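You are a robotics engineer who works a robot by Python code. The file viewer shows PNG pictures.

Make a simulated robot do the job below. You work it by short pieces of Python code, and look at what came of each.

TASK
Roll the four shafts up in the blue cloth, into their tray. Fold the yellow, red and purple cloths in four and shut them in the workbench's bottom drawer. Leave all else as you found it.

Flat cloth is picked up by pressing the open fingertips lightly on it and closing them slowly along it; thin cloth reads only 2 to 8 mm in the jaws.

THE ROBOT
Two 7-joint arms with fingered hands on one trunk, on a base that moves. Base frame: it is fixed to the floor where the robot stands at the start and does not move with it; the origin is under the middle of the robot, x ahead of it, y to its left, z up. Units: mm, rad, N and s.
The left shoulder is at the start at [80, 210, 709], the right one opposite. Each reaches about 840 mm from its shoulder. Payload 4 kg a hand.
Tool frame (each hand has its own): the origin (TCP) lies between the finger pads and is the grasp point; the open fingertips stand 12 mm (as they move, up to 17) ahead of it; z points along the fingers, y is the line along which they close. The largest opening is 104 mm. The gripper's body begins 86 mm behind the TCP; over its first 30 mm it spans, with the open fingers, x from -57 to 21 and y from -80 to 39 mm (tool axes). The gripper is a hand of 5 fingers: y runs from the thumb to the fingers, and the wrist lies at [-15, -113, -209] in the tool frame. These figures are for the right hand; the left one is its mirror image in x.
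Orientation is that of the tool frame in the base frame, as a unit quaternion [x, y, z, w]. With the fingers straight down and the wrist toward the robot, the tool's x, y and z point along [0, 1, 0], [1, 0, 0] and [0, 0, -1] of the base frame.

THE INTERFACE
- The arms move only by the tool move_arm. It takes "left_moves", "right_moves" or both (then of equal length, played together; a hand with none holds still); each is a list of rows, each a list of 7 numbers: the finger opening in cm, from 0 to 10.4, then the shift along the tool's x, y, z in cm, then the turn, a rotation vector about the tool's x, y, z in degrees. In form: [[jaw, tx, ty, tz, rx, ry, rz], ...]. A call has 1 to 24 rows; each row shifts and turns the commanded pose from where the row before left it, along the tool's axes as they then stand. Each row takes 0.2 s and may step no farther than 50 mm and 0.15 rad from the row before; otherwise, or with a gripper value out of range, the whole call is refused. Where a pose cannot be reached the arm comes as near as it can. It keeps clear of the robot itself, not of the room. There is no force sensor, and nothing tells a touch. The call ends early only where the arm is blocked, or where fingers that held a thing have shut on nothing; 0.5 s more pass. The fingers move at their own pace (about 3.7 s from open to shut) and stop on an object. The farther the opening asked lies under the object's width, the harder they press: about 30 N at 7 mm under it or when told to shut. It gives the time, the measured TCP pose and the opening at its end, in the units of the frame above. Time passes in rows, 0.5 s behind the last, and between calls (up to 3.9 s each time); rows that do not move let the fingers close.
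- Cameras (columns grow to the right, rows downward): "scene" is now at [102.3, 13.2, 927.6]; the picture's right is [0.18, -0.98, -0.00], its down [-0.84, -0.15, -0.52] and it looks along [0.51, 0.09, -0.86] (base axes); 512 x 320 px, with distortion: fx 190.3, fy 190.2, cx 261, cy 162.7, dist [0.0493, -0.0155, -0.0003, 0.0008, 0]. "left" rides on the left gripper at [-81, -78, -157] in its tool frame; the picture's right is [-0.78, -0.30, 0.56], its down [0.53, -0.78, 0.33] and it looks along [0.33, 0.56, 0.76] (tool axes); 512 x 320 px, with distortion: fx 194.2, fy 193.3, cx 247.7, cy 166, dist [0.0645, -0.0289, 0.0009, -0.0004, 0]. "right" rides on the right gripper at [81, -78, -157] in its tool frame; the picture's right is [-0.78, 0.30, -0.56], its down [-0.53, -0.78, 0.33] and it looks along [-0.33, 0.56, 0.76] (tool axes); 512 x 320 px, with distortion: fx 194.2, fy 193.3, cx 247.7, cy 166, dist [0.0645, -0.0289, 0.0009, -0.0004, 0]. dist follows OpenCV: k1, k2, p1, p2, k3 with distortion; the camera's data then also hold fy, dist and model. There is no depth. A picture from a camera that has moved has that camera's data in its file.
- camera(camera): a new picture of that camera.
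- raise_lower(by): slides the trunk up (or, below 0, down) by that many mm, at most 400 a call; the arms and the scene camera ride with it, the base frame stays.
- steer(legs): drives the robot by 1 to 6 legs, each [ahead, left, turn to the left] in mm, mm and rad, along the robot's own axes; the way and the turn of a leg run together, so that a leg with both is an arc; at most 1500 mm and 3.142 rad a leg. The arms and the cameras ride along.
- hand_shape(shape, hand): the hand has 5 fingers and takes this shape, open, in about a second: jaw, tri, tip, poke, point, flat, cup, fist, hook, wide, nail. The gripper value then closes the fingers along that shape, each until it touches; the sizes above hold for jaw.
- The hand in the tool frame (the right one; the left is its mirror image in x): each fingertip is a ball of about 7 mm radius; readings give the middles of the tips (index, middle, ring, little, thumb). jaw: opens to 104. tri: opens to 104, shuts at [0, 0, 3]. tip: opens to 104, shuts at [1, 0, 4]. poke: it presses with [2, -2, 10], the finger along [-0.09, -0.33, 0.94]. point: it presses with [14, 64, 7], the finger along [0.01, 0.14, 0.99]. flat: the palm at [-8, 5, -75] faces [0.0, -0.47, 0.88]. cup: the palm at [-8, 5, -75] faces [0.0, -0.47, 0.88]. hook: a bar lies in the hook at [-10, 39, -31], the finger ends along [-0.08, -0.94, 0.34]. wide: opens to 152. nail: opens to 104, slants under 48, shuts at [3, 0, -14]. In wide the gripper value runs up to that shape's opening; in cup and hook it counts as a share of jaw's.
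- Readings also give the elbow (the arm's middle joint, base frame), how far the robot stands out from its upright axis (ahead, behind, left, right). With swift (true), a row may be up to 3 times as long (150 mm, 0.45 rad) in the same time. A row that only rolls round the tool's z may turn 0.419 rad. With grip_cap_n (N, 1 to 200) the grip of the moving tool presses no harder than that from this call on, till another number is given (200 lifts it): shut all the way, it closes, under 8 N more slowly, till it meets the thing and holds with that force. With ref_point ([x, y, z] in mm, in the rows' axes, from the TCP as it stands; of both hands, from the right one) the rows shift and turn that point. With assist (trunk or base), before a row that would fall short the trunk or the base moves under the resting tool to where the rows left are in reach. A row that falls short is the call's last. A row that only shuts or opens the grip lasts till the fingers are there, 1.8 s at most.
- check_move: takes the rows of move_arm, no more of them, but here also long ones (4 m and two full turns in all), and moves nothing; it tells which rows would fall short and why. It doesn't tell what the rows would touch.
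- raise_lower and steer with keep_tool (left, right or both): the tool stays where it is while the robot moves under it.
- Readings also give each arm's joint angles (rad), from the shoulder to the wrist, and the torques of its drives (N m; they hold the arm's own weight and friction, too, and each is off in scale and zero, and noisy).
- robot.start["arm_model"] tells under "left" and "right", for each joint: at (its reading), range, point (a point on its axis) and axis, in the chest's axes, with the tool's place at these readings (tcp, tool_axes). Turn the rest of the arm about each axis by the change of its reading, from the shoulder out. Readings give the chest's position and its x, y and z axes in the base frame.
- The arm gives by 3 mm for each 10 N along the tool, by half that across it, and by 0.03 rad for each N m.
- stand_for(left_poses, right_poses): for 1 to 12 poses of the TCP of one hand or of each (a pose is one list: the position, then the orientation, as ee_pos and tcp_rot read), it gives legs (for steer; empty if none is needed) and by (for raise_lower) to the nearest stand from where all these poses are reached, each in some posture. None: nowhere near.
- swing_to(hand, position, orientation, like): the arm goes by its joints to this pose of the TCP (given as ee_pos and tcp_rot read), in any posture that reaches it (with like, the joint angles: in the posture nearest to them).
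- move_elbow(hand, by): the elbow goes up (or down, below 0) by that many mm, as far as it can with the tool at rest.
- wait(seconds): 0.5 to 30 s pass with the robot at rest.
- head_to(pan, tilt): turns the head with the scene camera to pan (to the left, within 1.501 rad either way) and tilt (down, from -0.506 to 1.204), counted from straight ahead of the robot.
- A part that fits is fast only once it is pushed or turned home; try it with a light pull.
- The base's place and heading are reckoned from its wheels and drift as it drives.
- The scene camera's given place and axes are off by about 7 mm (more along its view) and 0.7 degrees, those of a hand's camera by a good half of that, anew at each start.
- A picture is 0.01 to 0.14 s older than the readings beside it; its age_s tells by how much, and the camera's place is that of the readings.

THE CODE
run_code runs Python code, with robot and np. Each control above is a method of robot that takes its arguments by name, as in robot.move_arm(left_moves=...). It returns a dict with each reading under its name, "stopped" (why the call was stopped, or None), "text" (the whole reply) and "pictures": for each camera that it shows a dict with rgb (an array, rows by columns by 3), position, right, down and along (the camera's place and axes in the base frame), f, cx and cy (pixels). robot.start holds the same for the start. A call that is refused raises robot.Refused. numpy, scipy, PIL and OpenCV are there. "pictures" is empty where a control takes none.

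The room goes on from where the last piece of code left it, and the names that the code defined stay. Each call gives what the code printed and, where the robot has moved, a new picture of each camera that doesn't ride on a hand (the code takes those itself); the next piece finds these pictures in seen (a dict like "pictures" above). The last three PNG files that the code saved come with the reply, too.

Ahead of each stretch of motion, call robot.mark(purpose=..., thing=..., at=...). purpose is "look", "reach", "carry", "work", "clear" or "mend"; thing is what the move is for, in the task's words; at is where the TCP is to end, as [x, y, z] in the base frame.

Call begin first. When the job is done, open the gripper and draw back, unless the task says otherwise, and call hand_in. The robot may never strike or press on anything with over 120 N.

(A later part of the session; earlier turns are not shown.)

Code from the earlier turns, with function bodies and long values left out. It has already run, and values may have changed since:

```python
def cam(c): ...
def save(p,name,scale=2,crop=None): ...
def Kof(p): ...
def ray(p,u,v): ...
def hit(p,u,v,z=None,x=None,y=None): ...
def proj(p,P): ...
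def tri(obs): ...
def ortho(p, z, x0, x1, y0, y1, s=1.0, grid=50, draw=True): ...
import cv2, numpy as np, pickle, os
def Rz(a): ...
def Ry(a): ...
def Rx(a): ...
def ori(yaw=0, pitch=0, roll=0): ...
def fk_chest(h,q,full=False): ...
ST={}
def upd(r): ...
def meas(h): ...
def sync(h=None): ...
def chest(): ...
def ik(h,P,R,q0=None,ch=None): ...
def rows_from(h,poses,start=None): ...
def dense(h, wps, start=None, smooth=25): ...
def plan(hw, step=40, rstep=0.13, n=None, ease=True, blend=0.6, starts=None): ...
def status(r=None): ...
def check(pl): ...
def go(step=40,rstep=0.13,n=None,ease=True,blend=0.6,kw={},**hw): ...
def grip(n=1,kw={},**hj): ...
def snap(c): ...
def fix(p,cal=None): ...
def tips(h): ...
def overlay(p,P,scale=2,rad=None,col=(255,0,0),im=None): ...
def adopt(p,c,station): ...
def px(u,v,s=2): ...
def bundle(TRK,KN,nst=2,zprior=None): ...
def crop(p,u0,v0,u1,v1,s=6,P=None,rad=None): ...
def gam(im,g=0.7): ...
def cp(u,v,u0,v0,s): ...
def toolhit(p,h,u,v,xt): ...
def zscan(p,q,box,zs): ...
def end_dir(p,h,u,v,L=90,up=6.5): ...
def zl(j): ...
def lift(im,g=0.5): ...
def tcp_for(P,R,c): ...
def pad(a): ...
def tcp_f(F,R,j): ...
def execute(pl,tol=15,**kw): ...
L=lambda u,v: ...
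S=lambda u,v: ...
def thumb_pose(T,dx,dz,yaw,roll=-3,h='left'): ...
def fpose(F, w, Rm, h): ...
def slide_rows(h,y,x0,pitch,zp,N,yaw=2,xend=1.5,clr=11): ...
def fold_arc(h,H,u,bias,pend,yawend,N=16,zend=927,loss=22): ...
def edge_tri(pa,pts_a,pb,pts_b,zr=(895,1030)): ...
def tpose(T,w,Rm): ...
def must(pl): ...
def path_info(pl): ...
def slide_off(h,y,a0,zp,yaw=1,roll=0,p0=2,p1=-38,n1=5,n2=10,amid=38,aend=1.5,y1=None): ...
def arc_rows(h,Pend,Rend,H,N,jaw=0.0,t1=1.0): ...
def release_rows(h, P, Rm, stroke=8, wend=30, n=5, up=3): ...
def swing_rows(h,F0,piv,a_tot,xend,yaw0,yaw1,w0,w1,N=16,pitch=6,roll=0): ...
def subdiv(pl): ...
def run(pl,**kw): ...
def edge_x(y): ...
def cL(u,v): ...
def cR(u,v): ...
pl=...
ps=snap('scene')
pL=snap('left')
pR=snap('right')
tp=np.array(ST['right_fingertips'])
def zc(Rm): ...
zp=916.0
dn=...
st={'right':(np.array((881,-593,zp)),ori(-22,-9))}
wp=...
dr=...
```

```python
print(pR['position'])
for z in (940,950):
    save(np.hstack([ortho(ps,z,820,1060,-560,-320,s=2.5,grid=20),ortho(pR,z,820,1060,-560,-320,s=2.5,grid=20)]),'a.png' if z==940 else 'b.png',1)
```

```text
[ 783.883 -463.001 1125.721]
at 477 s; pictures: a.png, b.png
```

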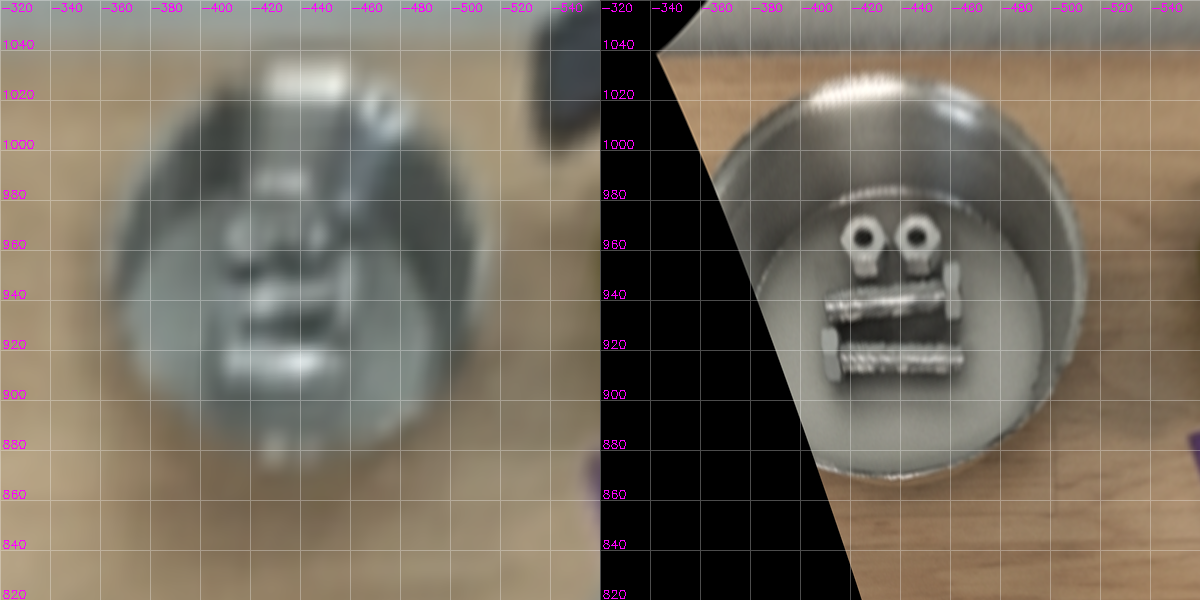

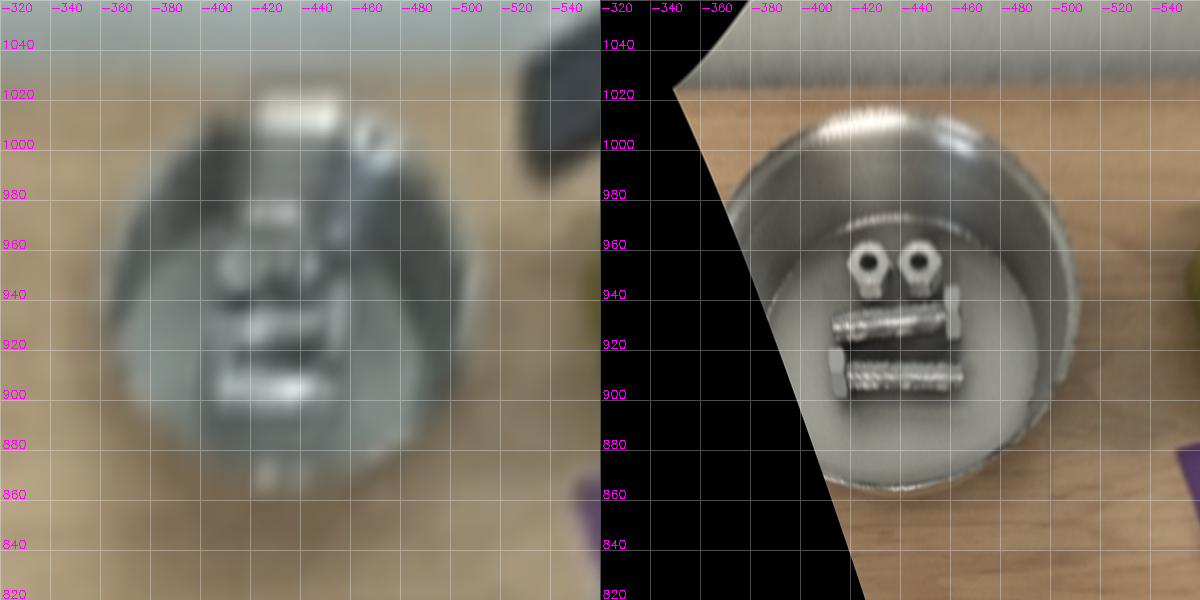

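```python
dn=plan({'right':[(np.array((876,-591,940.)),ori(-22,-9),0.6)]},n=3)['right']+[(np.array((879,-593,925.)),ori(-22,-9),0.6),(np.array((879,-593,zp)),ori(-22,-9),0.6)]
st={'right':(np.array((879,-593,zp)),ori(-22,-9))}
wp=[(np.array((832,-537,zp)),ori(-18,-9),0.6),(np.array((795,-460,zp)),ori(-12,-9),0.6),(np.array((780,-370,zp)),ori(-3,-8),0.6),(np.array((760,-280,zp)),ori(7,-8),0.6),(np.array((715,-200,zp)),ori(17,-8),0.6)]
dr=plan({'right':wp},n=19,starts=st)['right']
print(min(np.hypot(p[0][0]-940,p[0][1]+435) for p in dr))
robot.mark(purpose='carry',thing='purple cloth',at=[715,-200,916])
run({'right':dn+dr})
ps=snap('scene');pL=snap('left');pR=snap('right')
save(np.vstack([pL['rgb'],pR['rgb']]),'b.png',2)
save(ortho(ps,915,450,1060,-750,-50,s=1.5),'c.png',1)
```

```text
141.86308357490148
24 rows; every row is in reach
right fingertips at the last pose, as now bent (base frame): [[722.0, -192.0, 915.0], [727.0, -208.0, 915.0], [733.0, -224.0, 917.0], [738.0, -238.0, 929.0], [712.0, -200.0, 915.0]]
t=482.3 | L [ 609.    31.1 1039.9] w=46.1 err [-1.   1.1 -0.1] 0.3deg | R [ 718.  -200.3  923.9] w=6.8 err [ 3.  -0.3  7.9] 0.9deg
at 482 s; pictures: scene, b.png, c.png
```

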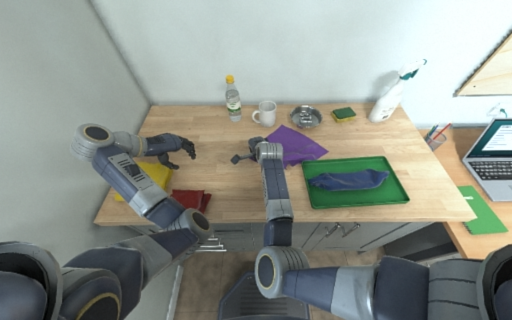

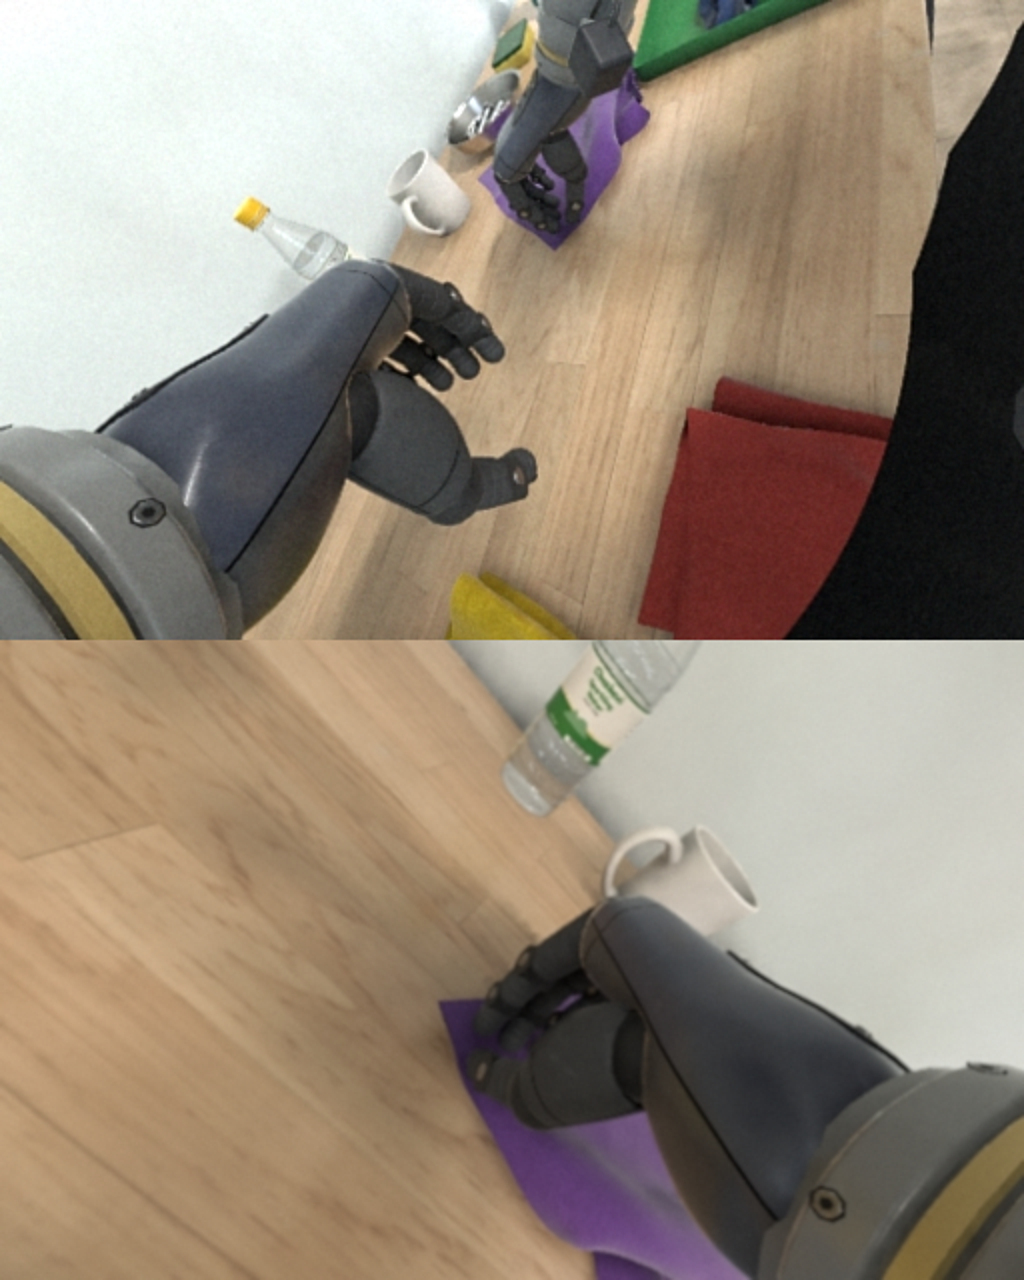

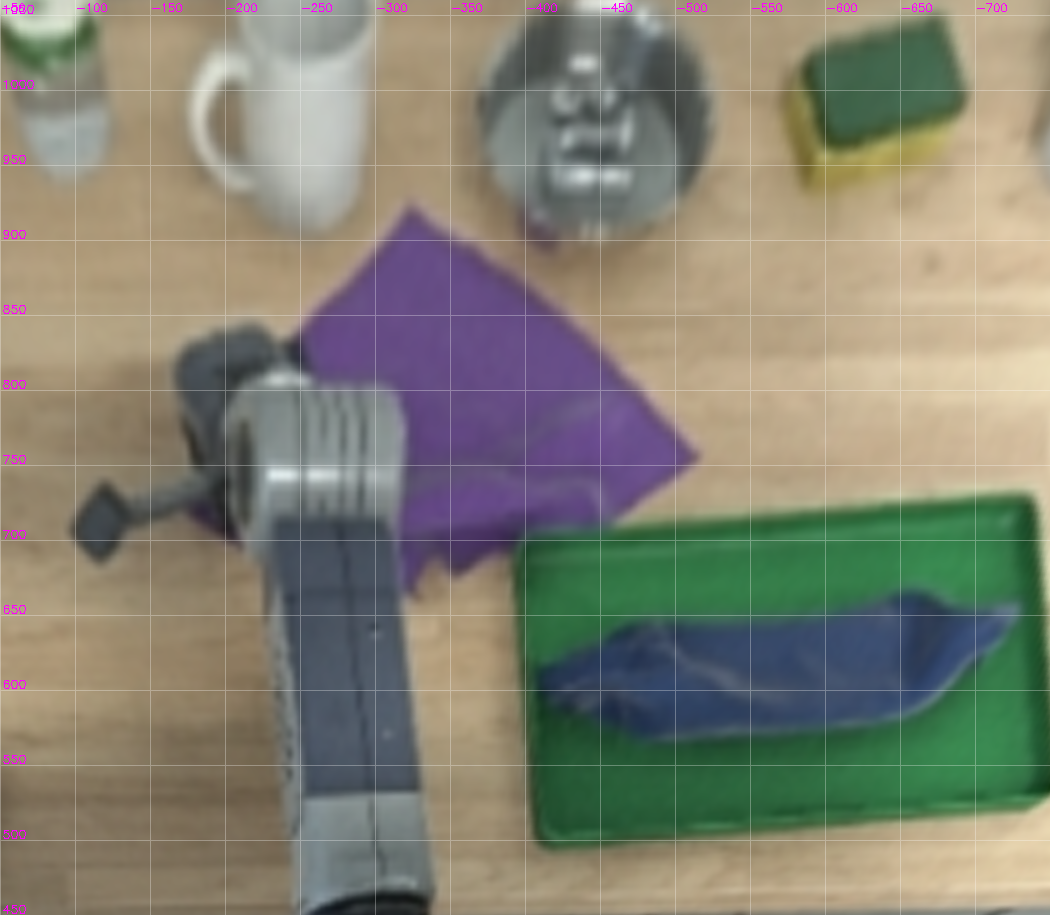

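```python
print(ST['right_fingertips'])
zp=920.5
wp=[(np.array((680,-148,zp)),ori(19,-8),0.6),(np.array((658,-82,zp)),ori(27,-8),0.6),(np.array((605,-78,zp)),ori(42,-8),0.6),(np.array((555,-98,zp)),ori(54,-8),0.6)]
dr=plan({'right':wp},n=16)['right']
lf=plan({'left':[(np.array((520,130,1060.)),ori(-35,-15),4.5)]},n=6)['left']
pl={'right':dr,'left':lf+[lf[-1]]*(len(dr)-len(lf))}
check(subdiv(pl));
```

```text
[[6.3, 9.6, 3.5], [-11.4, 9.8, 4.1], [-28.2, 10.2, -0.5], [-43.0, 11.9, -11.9], [1.7, -10.1, 3.1]]
16 rows; every row is in reach
left fingertips at the last pose, as now bent (base frame): [[541.0, 108.0, 1063.0], [550.0, 122.0, 1063.0], [560.0, 135.0, 1067.0], [566.0, 148.0, 1079.0], [496.0, 147.0, 1048.0]]
right fingertips at the last pose, as now bent (base frame): [[557.0, -86.0, 917.0], [570.0, -96.0, 917.0], [584.0, -106.0, 921.0], [596.0, -115.0, 933.0], [549.0, -105.0, 915.0]]
at 482 s; pictures: scene
```

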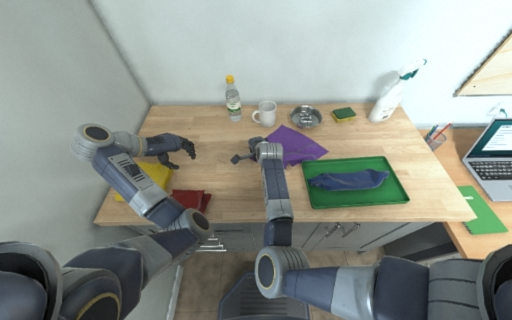

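```python
robot.mark(purpose='carry',thing='purple cloth',at=[555,-98,920])
run(pl)
ps=snap('scene');pL=snap('left');pR=snap('right')
save(np.vstack([pL['rgb'],pR['rgb']]),'b.png',2)
save(ortho(ps,913,420,1000,-550,100,s=1.6),'c.png',1)
```

```text
16 rows; every row is in reach
left fingertips at the last pose, as now bent (base frame): [[541.0, 108.0, 1063.0], [550.0, 122.0, 1063.0], [560.0, 135.0, 1067.0], [566.0, 148.0, 1079.0], [496.0, 147.0, 1048.0]]
right fingertips at the last pose, as now bent (base frame): [[557.0, -86.0, 917.0], [570.0, -96.0, 917.0], [584.0, -106.0, 921.0], [596.0, -115.0, 933.0], [549.0, -105.0, 915.0]]
t=486.8 | L [ 519.2  129.9 1059.6] w=46.1 err [-0.8 -0.1 -0.4] 0.3deg | R [555.8 -95.5 924.1] w=6.5 err [0.8 2.5 3.6] 0.4deg
at 487 s; pictures: scene, b.png, c.png
```

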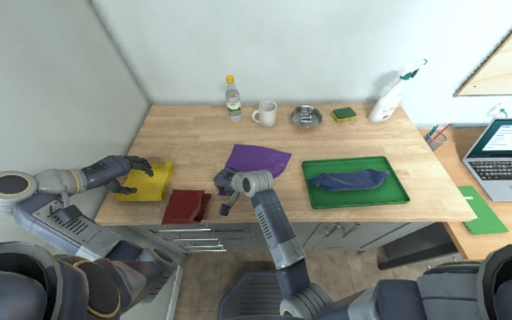

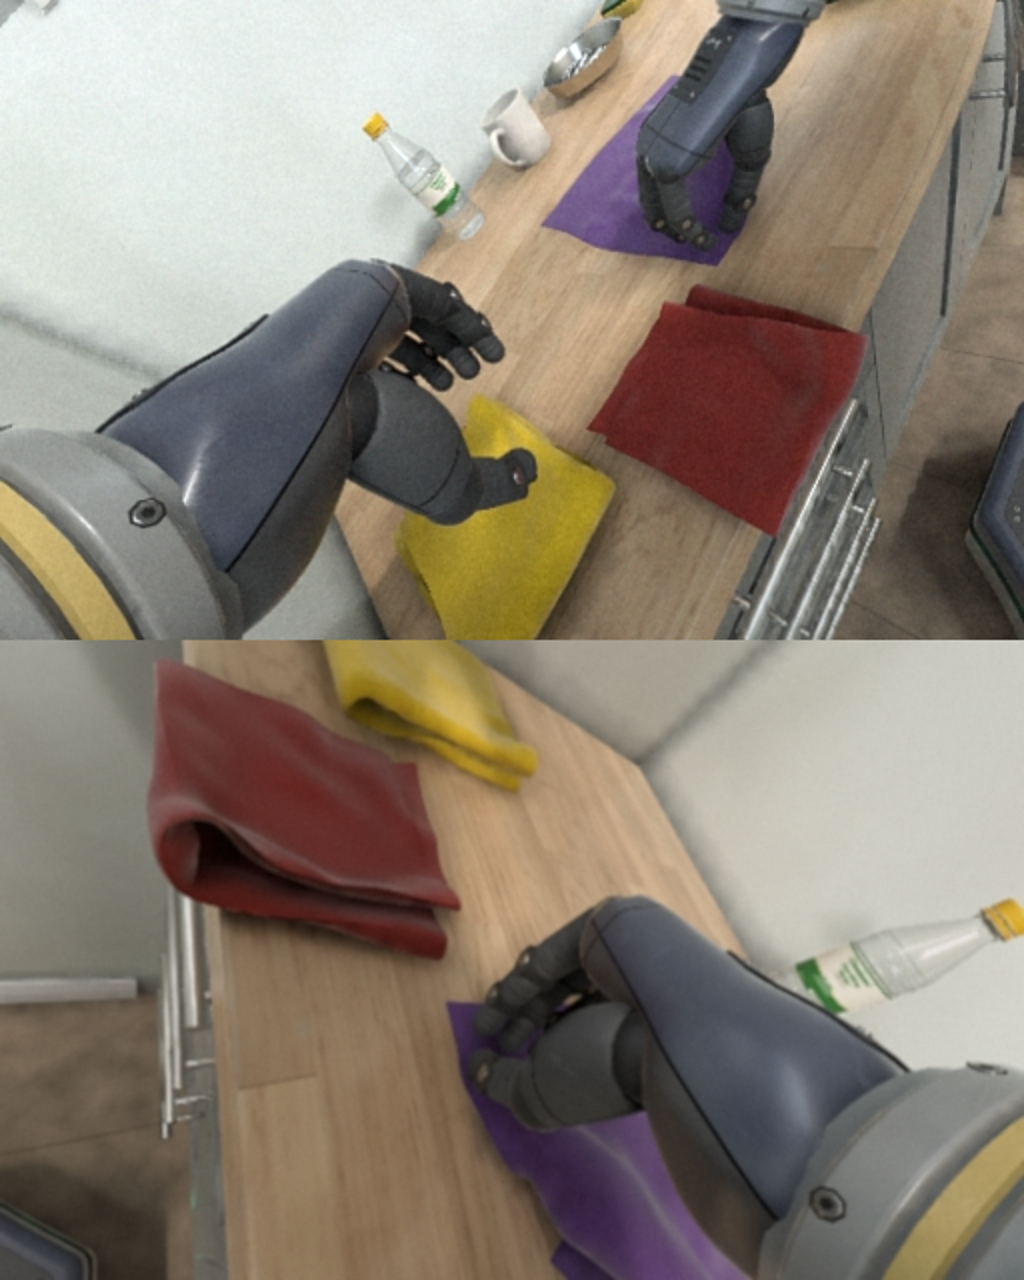

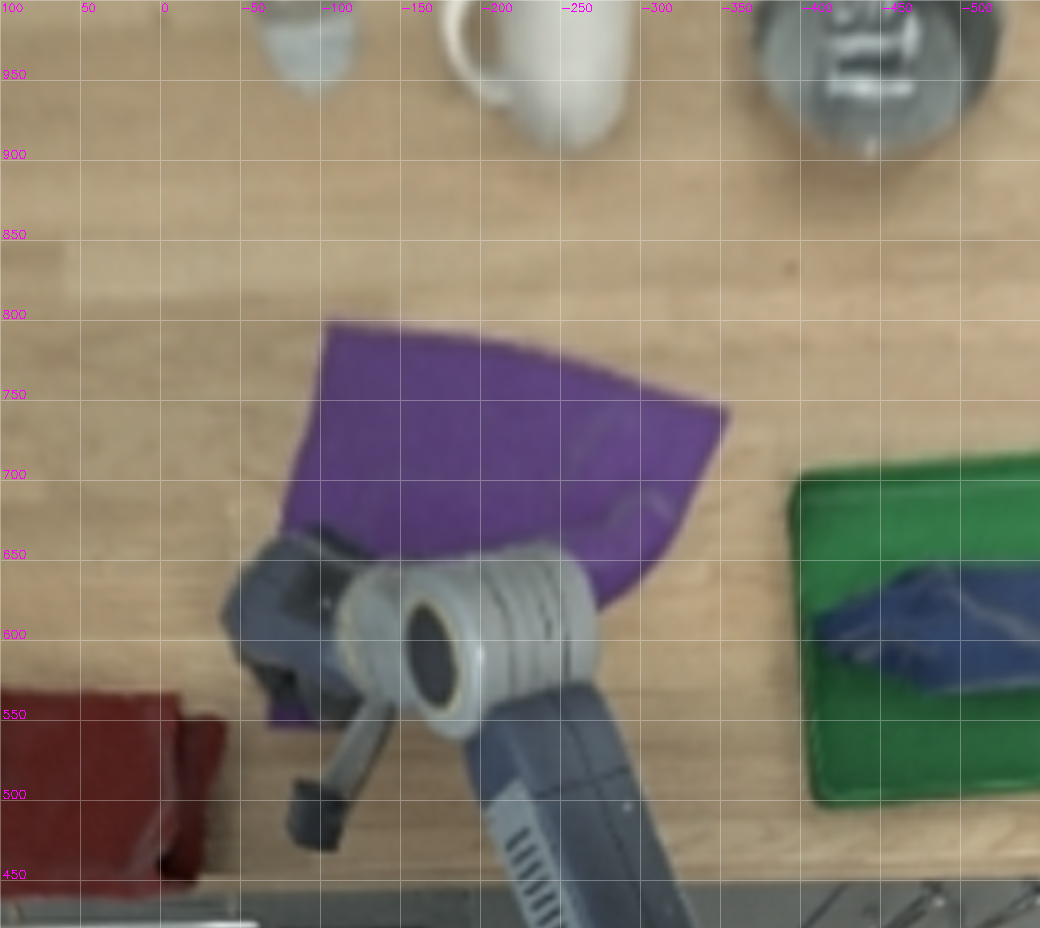

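```python
pl=plan({'right':[(np.array((565,-110,965.)),ori(48,-8),1.5),(np.array((640,-345,1010.)),ori(15,-5),4.5)],'left':[(np.array((560,90,1045.)),ori(-30,-12),4.5),(np.array((630,-20,1010.)),ori(-15,-5),4.5)]},n=10)
robot.mark(purpose='reach',thing='purple cloth',at=[530,-345,1010])
run(pl)
upd(robot.steer(legs=[[-112,0,-0.008]]));sync()
print(ST['robot x, y, heading']);status()
ps=snap('scene');pL=snap('left');pR=snap('right')
save(np.vstack([pL['rgb'],pR['rgb']]),'b.png',2)
save(np.hstack([ortho(p,913,430,830,-400,-20,s=1.5) for p in (ps,pL,pR)]),'c.png',1)
```

```text
10 rows; every row is in reach
left fingertips at the last pose, as now bent (base frame): [[657.0, -34.0, 1009.0], [662.0, -17.0, 1009.0], [667.0, -1.0, 1012.0], [670.0, 12.0, 1025.0], [600.0, -12.0, 1004.0]]
right fingertips at the last pose, as now bent (base frame): [[649.0, -336.0, 1007.0], [653.0, -353.0, 1007.0], [657.0, -369.0, 1011.0], [662.0, -383.0, 1023.0], [631.0, -347.0, 1006.0]]
t=489.4 | L [ 629.5  -20.5 1010. ] w=46.1 err [-0.5 -0.5  0. ] 0.3deg | R [ 639.2 -343.8 1009.7] w=43.2 err [-0.8  1.2 -0.3] 0.2deg 
[16.3, -237.9, -0.006]
t=491.2 | L [ 518.9  -26.3 1010.2] w=46.1 err [0. 0. 0.] 0.0deg | R [ 525.5 -349.3 1009.8] w=43.2 err [0. 0. 0.] 0.0deg
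at 491 s; pictures: scene, b.png, c.png
```

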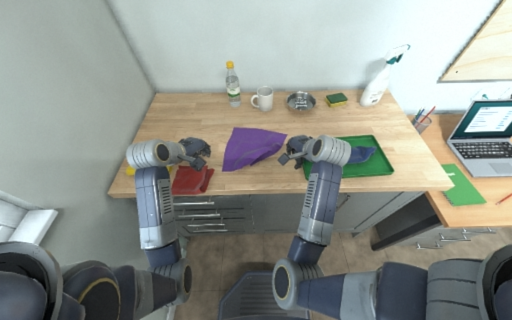

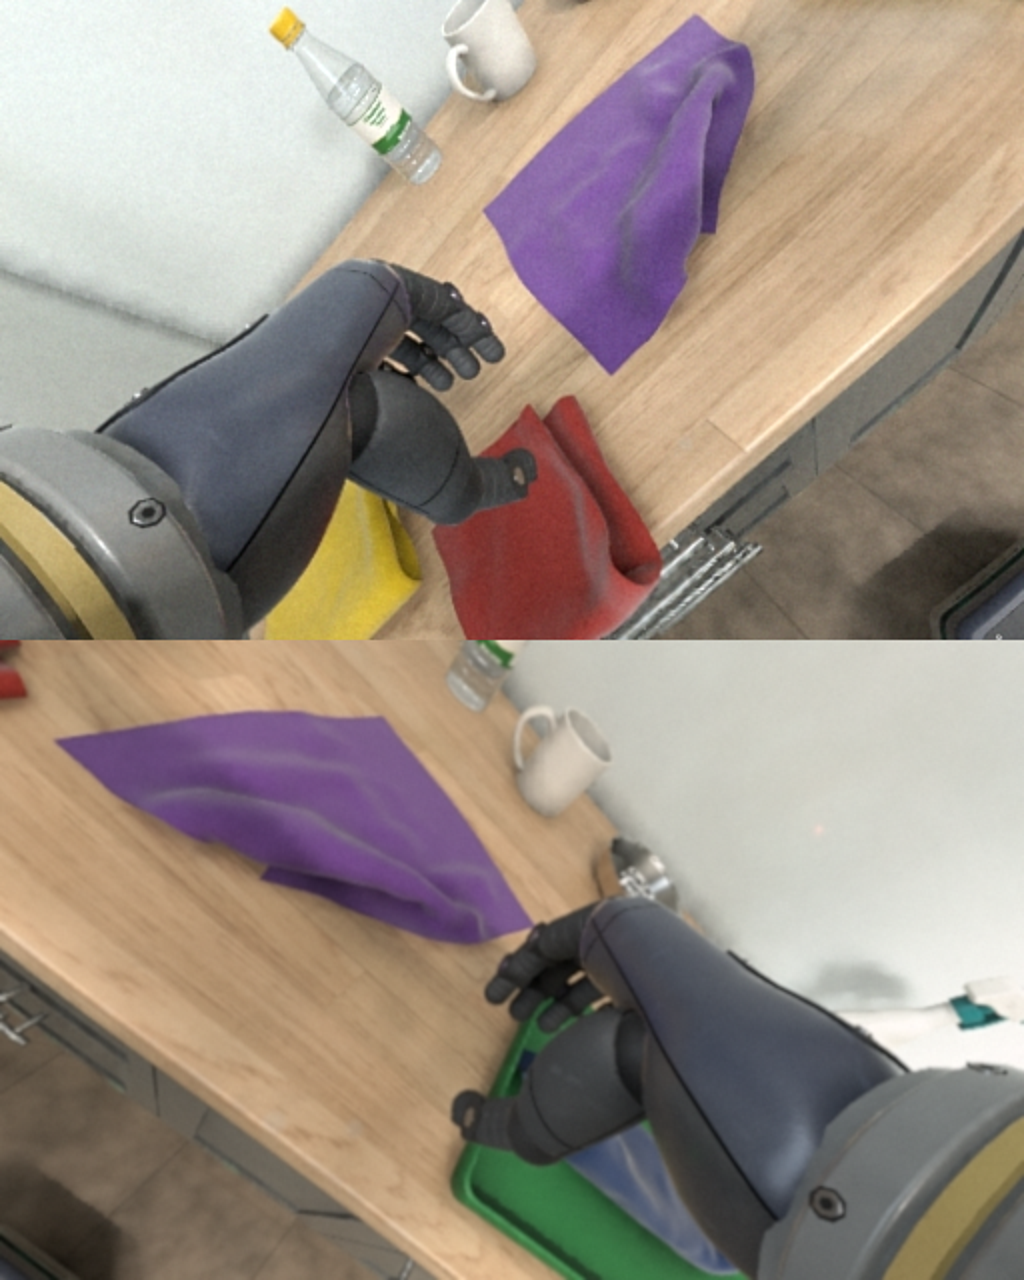

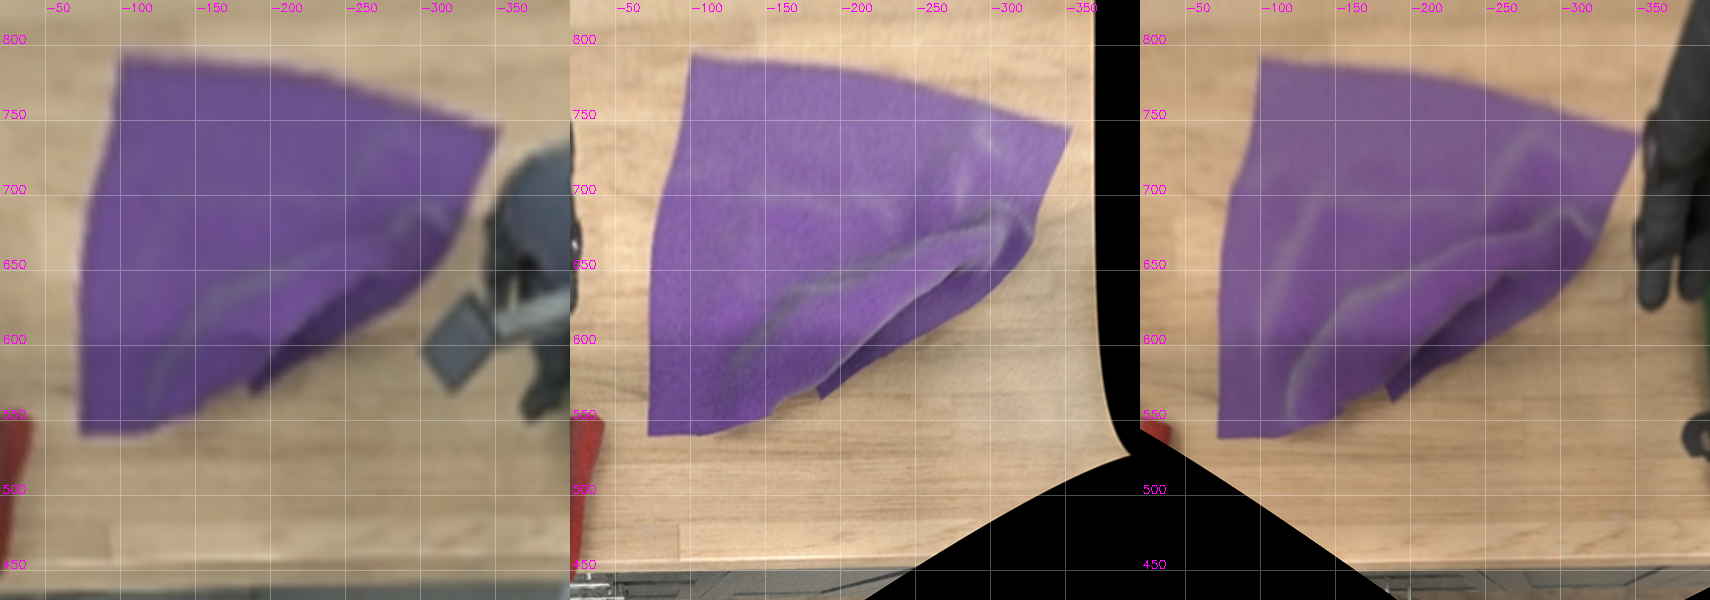

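```python
print(edge_tri(pL,[px(*p) for p in [(701,228),(701,190),(704,150),(712,118),(720,95)]],pR,[px(u,v-640) for u,v in [(262,864),(300,872),(340,880),(380,889),(410,905),(440,925)]],zr=(905,960)))
print([np.round(hit(pR,*px(u,v-640),z=911.5),1) for u,v in [(262,879),(300,895),(350,913),(400,931),(57,741),(384,717)]])
print([np.round(hit(pL,*px(u,v),z=911.5),1) for u,v in [(715,233),(722,190),(737,140),(612,374),(484,211),(696,15)]])
print('bench',[np.round(hit(pR,*px(u,v-640),z=910)[:2],1) for u,v in [(0,924),(200,1070),(400,1212)]],[np.round(hit(pL,*px(u,v),z=910)[:2],1) for u,v in [(680,515),(800,408),(1000,228)]])
Rl=ori(-28,4,0);Rr=ori(50,-25,0)
la=plan({'left':[fpose((570,-96,945),42,ori(-26,3,0),'left')],'right':[tpose((592,-240,950),45,ori(46,-22,0))]},n=7)
la['left']+=[fpose((572,-100,926),42,Rl,'left'),fpose((572,-100,916),42,Rl,'left'),fpose((572,-100,916),42,Rl,'left')]
la['right']+=[tpose((596,-231,932),45,Rr),tpose((599,-228,921),45,Rr),tpose((600,-227,915.5),45,Rr)]
check(subdiv(la));
```

```text
[(array([ 571.6, -185. ,  916.5]), 0.1), (array([ 593.1, -207.6,  918.5]), 0.1), (array([ 613.2, -232.3,  923. ]), 0.1), (array([ 638.7, -263.9,  913. ]), 0.0), (array([ 654.5, -287.2,  908. ]), 1.8)]
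[array([ 563.5, -188.3,  911.5]), array([ 574.1, -208.7,  911.5]), array([ 591.7, -237.1,  911.5]), array([ 612. , -269.7,  911.5]), array([539.5, -71.1, 911.5]), array([ 794.7, -100.5,  911.5])]
[array([ 564.3, -188.1,  911.5]), array([ 585.5, -216.6,  911.5]), array([ 607.5, -253.5,  911.5]), array([540.4, -72.8, 911.5]), array([ 791.7, -101.1,  911.5]), array([ 743.3, -354.7,  911.5])]
bench [array([ 456.6, -153.3]), array([ 460.9, -258.6]), array([ 467.5, -390.5])] [array([454.3, -44.3]), array([ 456.7, -127.2]), array([ 459.5, -248.4])]
10 rows; every row is in reach
left fingertips at the last pose, as now bent (base frame): [[571.0, -106.0, 916.0], [579.0, -91.0, 916.0], [588.0, -76.0, 919.0], [596.0, -65.0, 932.0], [520.0, -72.0, 921.0]]
right fingertips at the last pose, as now bent (base frame): [[632.0, -182.0, 940.0], [645.0, -193.0, 940.0], [657.0, -204.0, 945.0], [666.0, -217.0, 956.0], [601.0, -228.0, 916.0]]
at 491 s; pictures: scene
```

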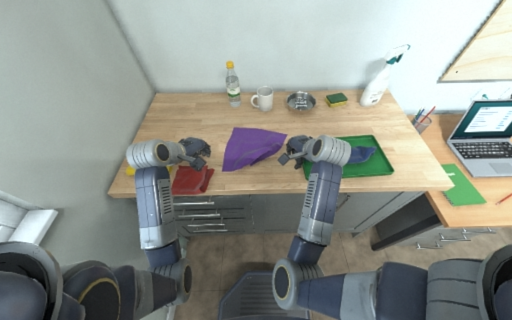

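```python
la=plan({'left':[fpose((570,-96,945),42,ori(-26,3,0),'left')],'right':[tpose((590,-244,950),45,ori(46,-22,0))]},n=7)
Lh=fpose((572,-100,916),42,Rl,'left')
la['left']+=[fpose((572,-100,926),42,Rl,'left'),Lh,Lh]
la['right']+=[tpose((594,-236,932),45,Rr),tpose((597,-233,921),45,Rr),tpose((598,-232,915.5),45,Rr)]
C=np.array([743,-354.]);a0=np.degrees(np.arctan2(-232+354,598-743));r0=np.hypot(145,122)
ws=np.r_[0.5,np.ones(7),0.5];ts=np.cumsum(ws)/ws.sum()
for t in ts:
    a=np.radians(a0+(170-a0)*t);r=r0+(198-r0)*t
    la['right'].append(tpose((*(C+r*np.array([np.cos(a),np.sin(a)])),915.5),45,ori(50-12*t,-25,0)));la['left'].append(Lh)
robot.mark(purpose='work',thing='purple cloth',at=[float(v) for v in la['right'][-1][0]])
run(la)
ps=snap('scene');pL=snap('left');pR=snap('right')
save(np.vstack([pL['rgb'],pR['rgb']]),'b.png',2)
save(np.hstack([ortho(p,913,430,830,-400,-20,s=1.5) for p in (ps,pL,pR)]),'c.png',1)
```

```text
19 rows; every row is in reach
left fingertips at the last pose, as now bent (base frame): [[571.0, -106.0, 916.0], [579.0, -91.0, 916.0], [588.0, -76.0, 919.0], [596.0, -65.0, 932.0], [520.0, -72.0, 921.0]]
right fingertips at the last pose, as now bent (base frame): [[588.0, -282.0, 940.0], [599.0, -295.0, 940.0], [609.0, -309.0, 944.0], [615.0, -323.0, 956.0], [549.0, -320.0, 916.0]]
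t=495.4 | L [548.1 -87.3 924.7] w=43.6 err [ 0.8 -0.4  2.7] 0.5deg | R [ 569.9 -301.7  935. ] w=43.9 err [0.9 1.5 3.3] 0.1deg
at 495 s; pictures: scene, b.png, c.png
```

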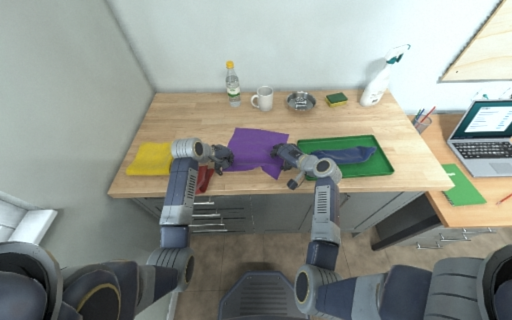

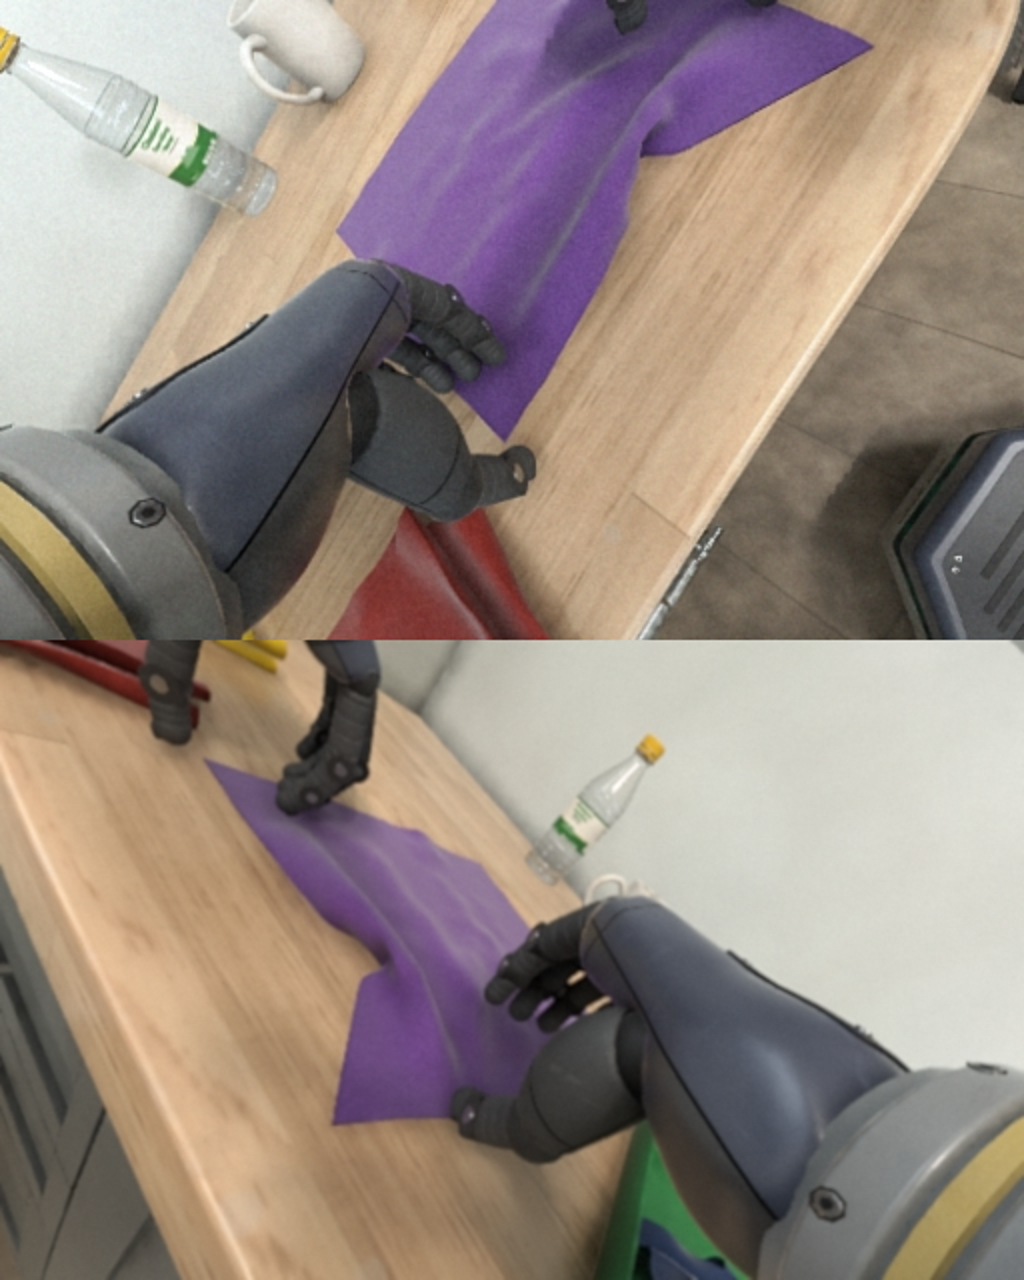

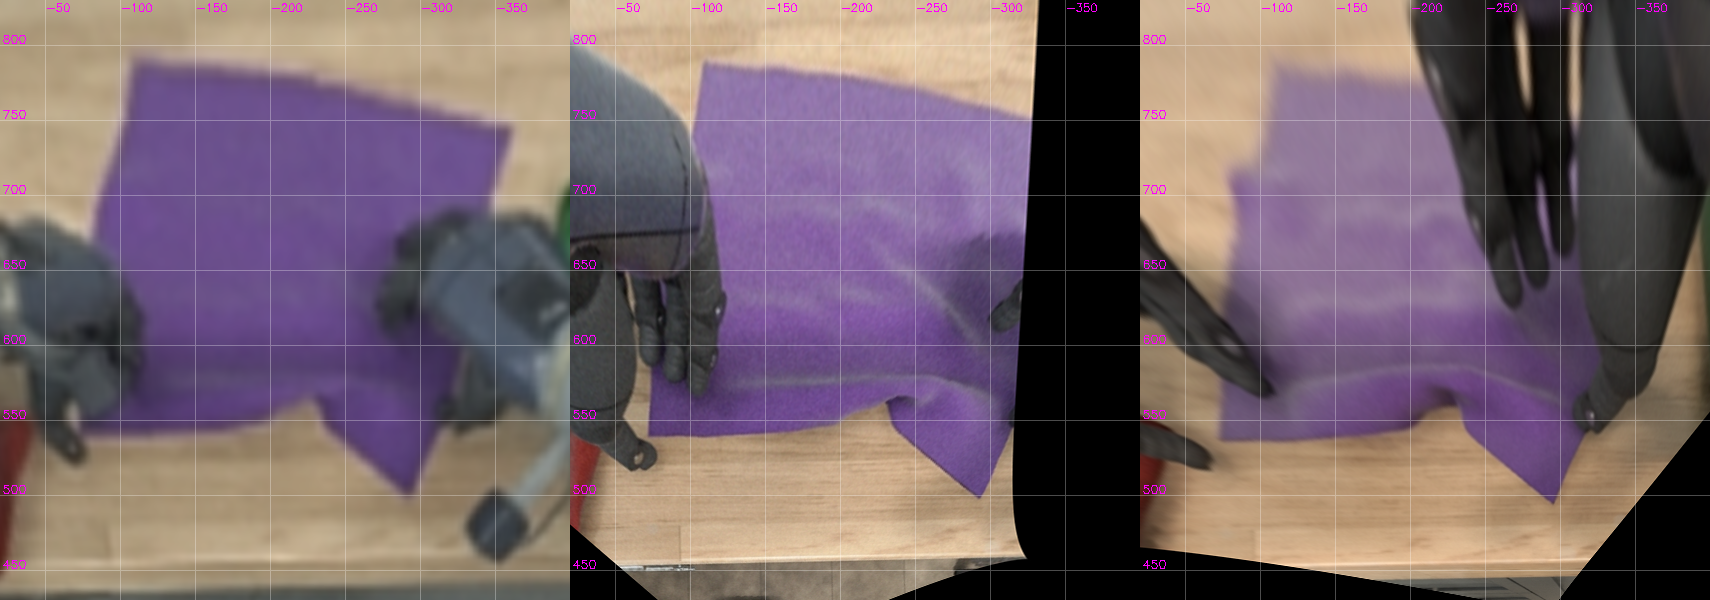

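```python
Rr2=ori(34,-25,0)
pts=[(545,-318,924),(530,-305,928),(514,-294,924),(511,-292,915.8),(511,-292,915.8),(510,-300,915.8),(509,-310,915.8),(508,-318,915.8),(508,-321,915.8),(507,-323,926)]
rows=[tpose(p,45,ori(37-min(k,4)*1.5-max(k-4,0)*1.0,-25,0)) for k,p in enumerate(pts)]
robot.mark(purpose='work',thing='purple cloth',at=[float(v) for v in rows[-1][0]])
run({'right':rows})
ps=snap('scene');pL=snap('left');pR=snap('right')
save(np.vstack([pL['rgb'],pR['rgb']]),'b.png',2)
save(np.hstack([ortho(p,912,430,830,-400,-20,s=1.5) for p in (ps,pL,pR)]),'c.png',1)
```

```text
10 rows; every row is in reach
right fingertips at the last pose, as now bent (base frame): [[554.0, -294.0, 951.0], [562.0, -310.0, 951.0], [569.0, -325.0, 955.0], [572.0, -340.0, 967.0], [509.0, -322.0, 927.0]]
t=497.9 | L [548.9 -88.1 924.5] w=43.2 err [ 1.6 -1.2  2.5] 0.5deg | R [ 531.9 -312.7  942.8] w=45.4 err [ 0.9 -1.4  0.6] 0.2deg
at 498 s; pictures: scene, b.png, c.png
```

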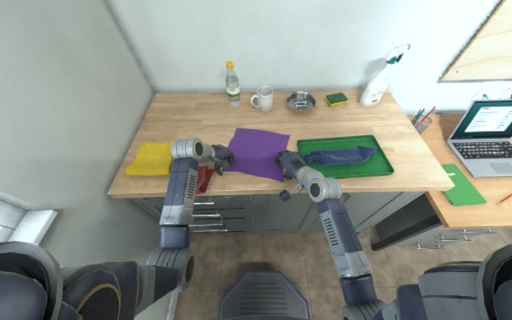

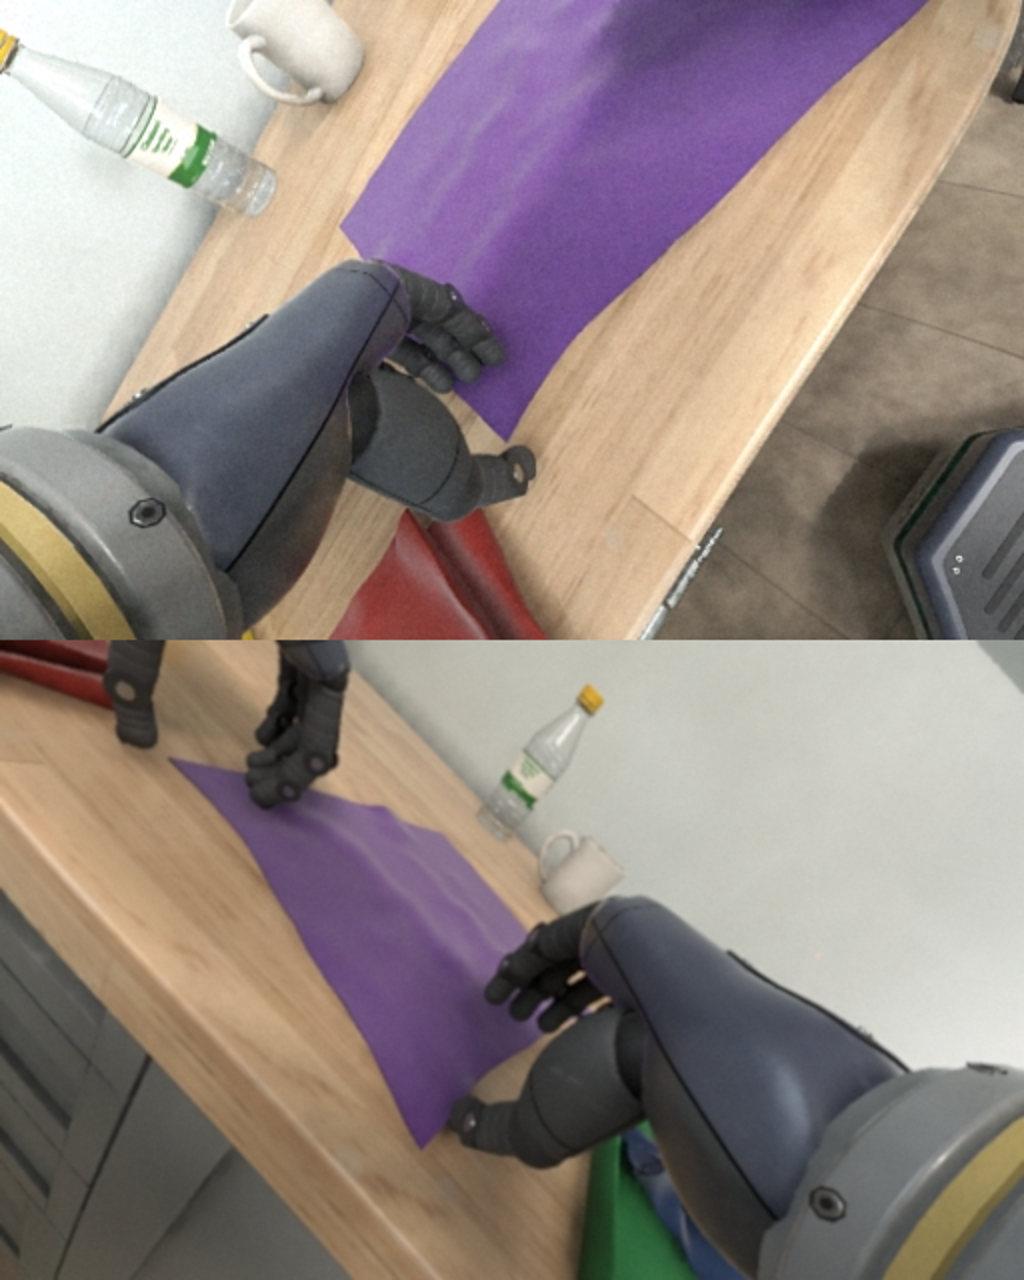

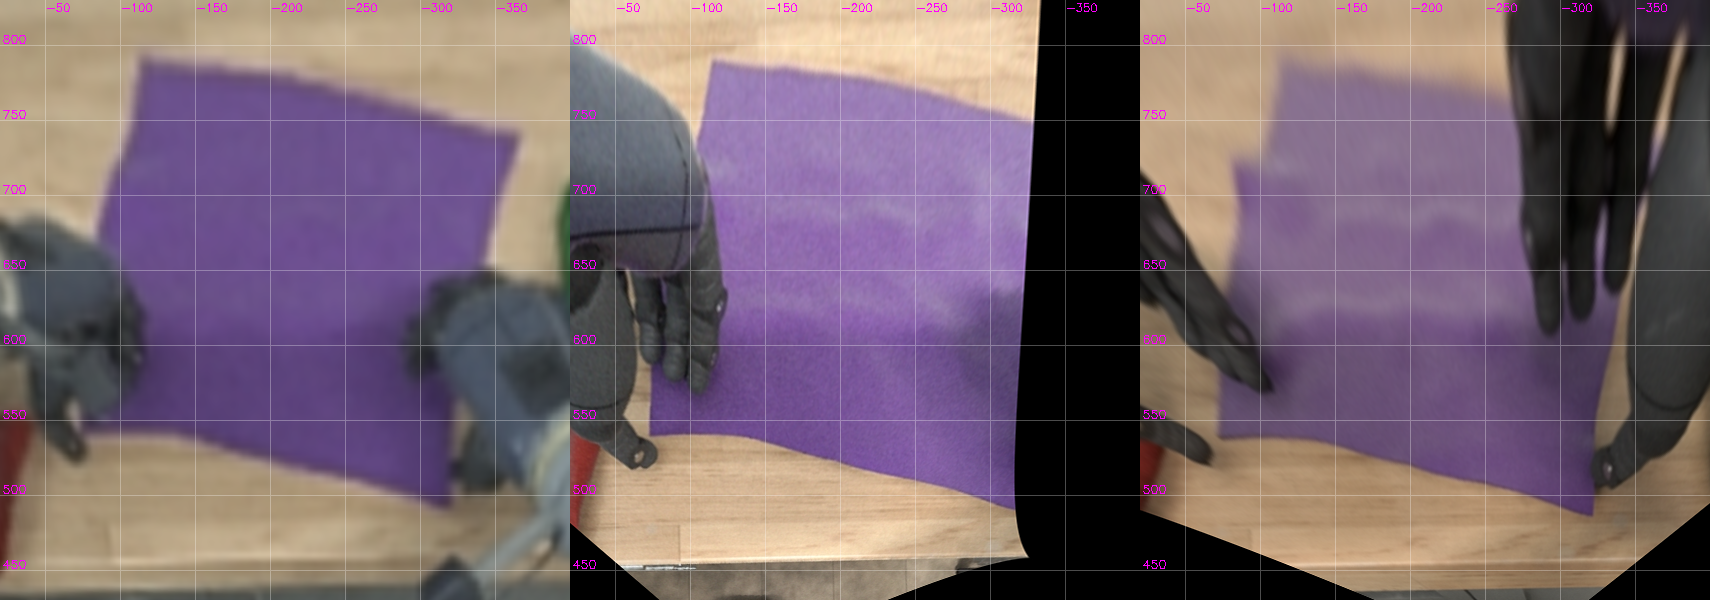

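```python
def edge_x(y): return 453.3-0.027*y
zp=915.8
FL0=np.array((570.7,-107.3,zp));FR0=np.array((526.8,-296.3,zp))
FL1=np.array((edge_x(-107)+41,-107,zp));FR1=np.array((edge_x(-301)+41,-301,zp))
L=[fpose((572,-100,920),42,ori(-28,4,0),'left'),fpose((572,-101,928),42,ori(-25,4,0),'left'),fpose((572,-103,932),43,ori(-22,4,0),'left'),fpose((571,-105,932),44,ori(-19,4,0),'left'),fpose((571,-107,929),44,ori(-17,4,0),'left'),fpose(FL0+[0,0,7],44,ori(-16,4,0),'left'),fpose(FL0,44,ori(-16,4,0),'left')]
R=plan({'right':[fpose((532,-297,934),44,ori(1,2,0),'right')]},n=5)['right']+[fpose(FR0+[0,0,7],44,ori(-3,4,0),'right'),fpose(FR0,44,ori(-3,4,0),'right')]
ws=np.r_[0.4,np.ones(5),0.6];ts=np.cumsum(ws)/ws.sum()
for t in ts:
    L.append(fpose(FL0+(FL1-FL0)*t,44,ori(-16+10*t,4,0),'left'));R.append(fpose(FR0+(FR1-FR0)*t,44,ori(-3+12*t,4,0),'right'))
for P,R_,j in R[:7]: print(np.round(P+R_@np.array([0,j*5+7.3,4])),np.round(P+R_@np.array([0,-j*5-8.5,3.4])))
pl={'left':L,'right':R}
check(subdiv(pl));
```

```text
[ 554. -298.  949.] [ 502. -320.  927.]
[ 549. -298.  945.] [ 493. -314.  930.]
[ 543. -297.  940.] [ 484. -308.  933.]
[ 536. -297.  936.] [ 476. -301.  935.]
[ 532. -297.  934.] [ 472. -298.  937.]
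[ 527. -296.  923.] [ 467. -293.  928.]
[ 527. -296.  916.] [ 467. -293.  921.]
17 rows; every row is in reach
left fingertips at the last pose, as now bent (base frame): [[495.0, -112.0, 916.0], [497.0, -95.0, 916.0], [500.0, -79.0, 919.0], [504.0, -65.0, 932.0], [439.0, -100.0, 921.0]]
right fingertips at the last pose, as now bent (base frame): [[502.0, -296.0, 916.0], [505.0, -313.0, 916.0], [509.0, -329.0, 920.0], [514.0, -343.0, 932.0], [442.0, -312.0, 921.0]]
at 498 s; pictures: scene
```

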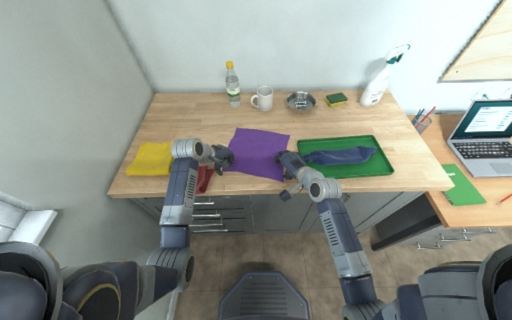

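```python
robot.mark(purpose='reach',thing='purple cloth',at=[float(v) for v in R[-1][0]])
run(pl)
ps=snap('scene');pL=snap('left');pR=snap('right')
save(np.vstack([pL['rgb'],pR['rgb']]),'b.png',2)
save(np.hstack([ortho(p,912,420,780,-380,0,s=1.5) for p in (ps,pL,pR)]),'c.png',1)
```

```text
17 rows; every row is in reach
left fingertips at the last pose, as now bent (base frame): [[495.0, -112.0, 916.0], [497.0, -95.0, 916.0], [500.0, -79.0, 919.0], [504.0, -65.0, 932.0], [439.0, -100.0, 921.0]]
right fingertips at the last pose, as now bent (base frame): [[502.0, -296.0, 916.0], [505.0, -313.0, 916.0], [509.0, -329.0, 920.0], [514.0, -343.0, 932.0], [442.0, -312.0, 921.0]]
t=501.8 | L [ 469.4 -104.1  924.5] w=43.9 err [ 1.  -0.1  2.7] 0.7deg | R [ 474.9 -304.9  924.2] w=43.2 err [1.1 0.6 2.4] 0.7deg
at 502 s; pictures: scene, b.png, c.png
```

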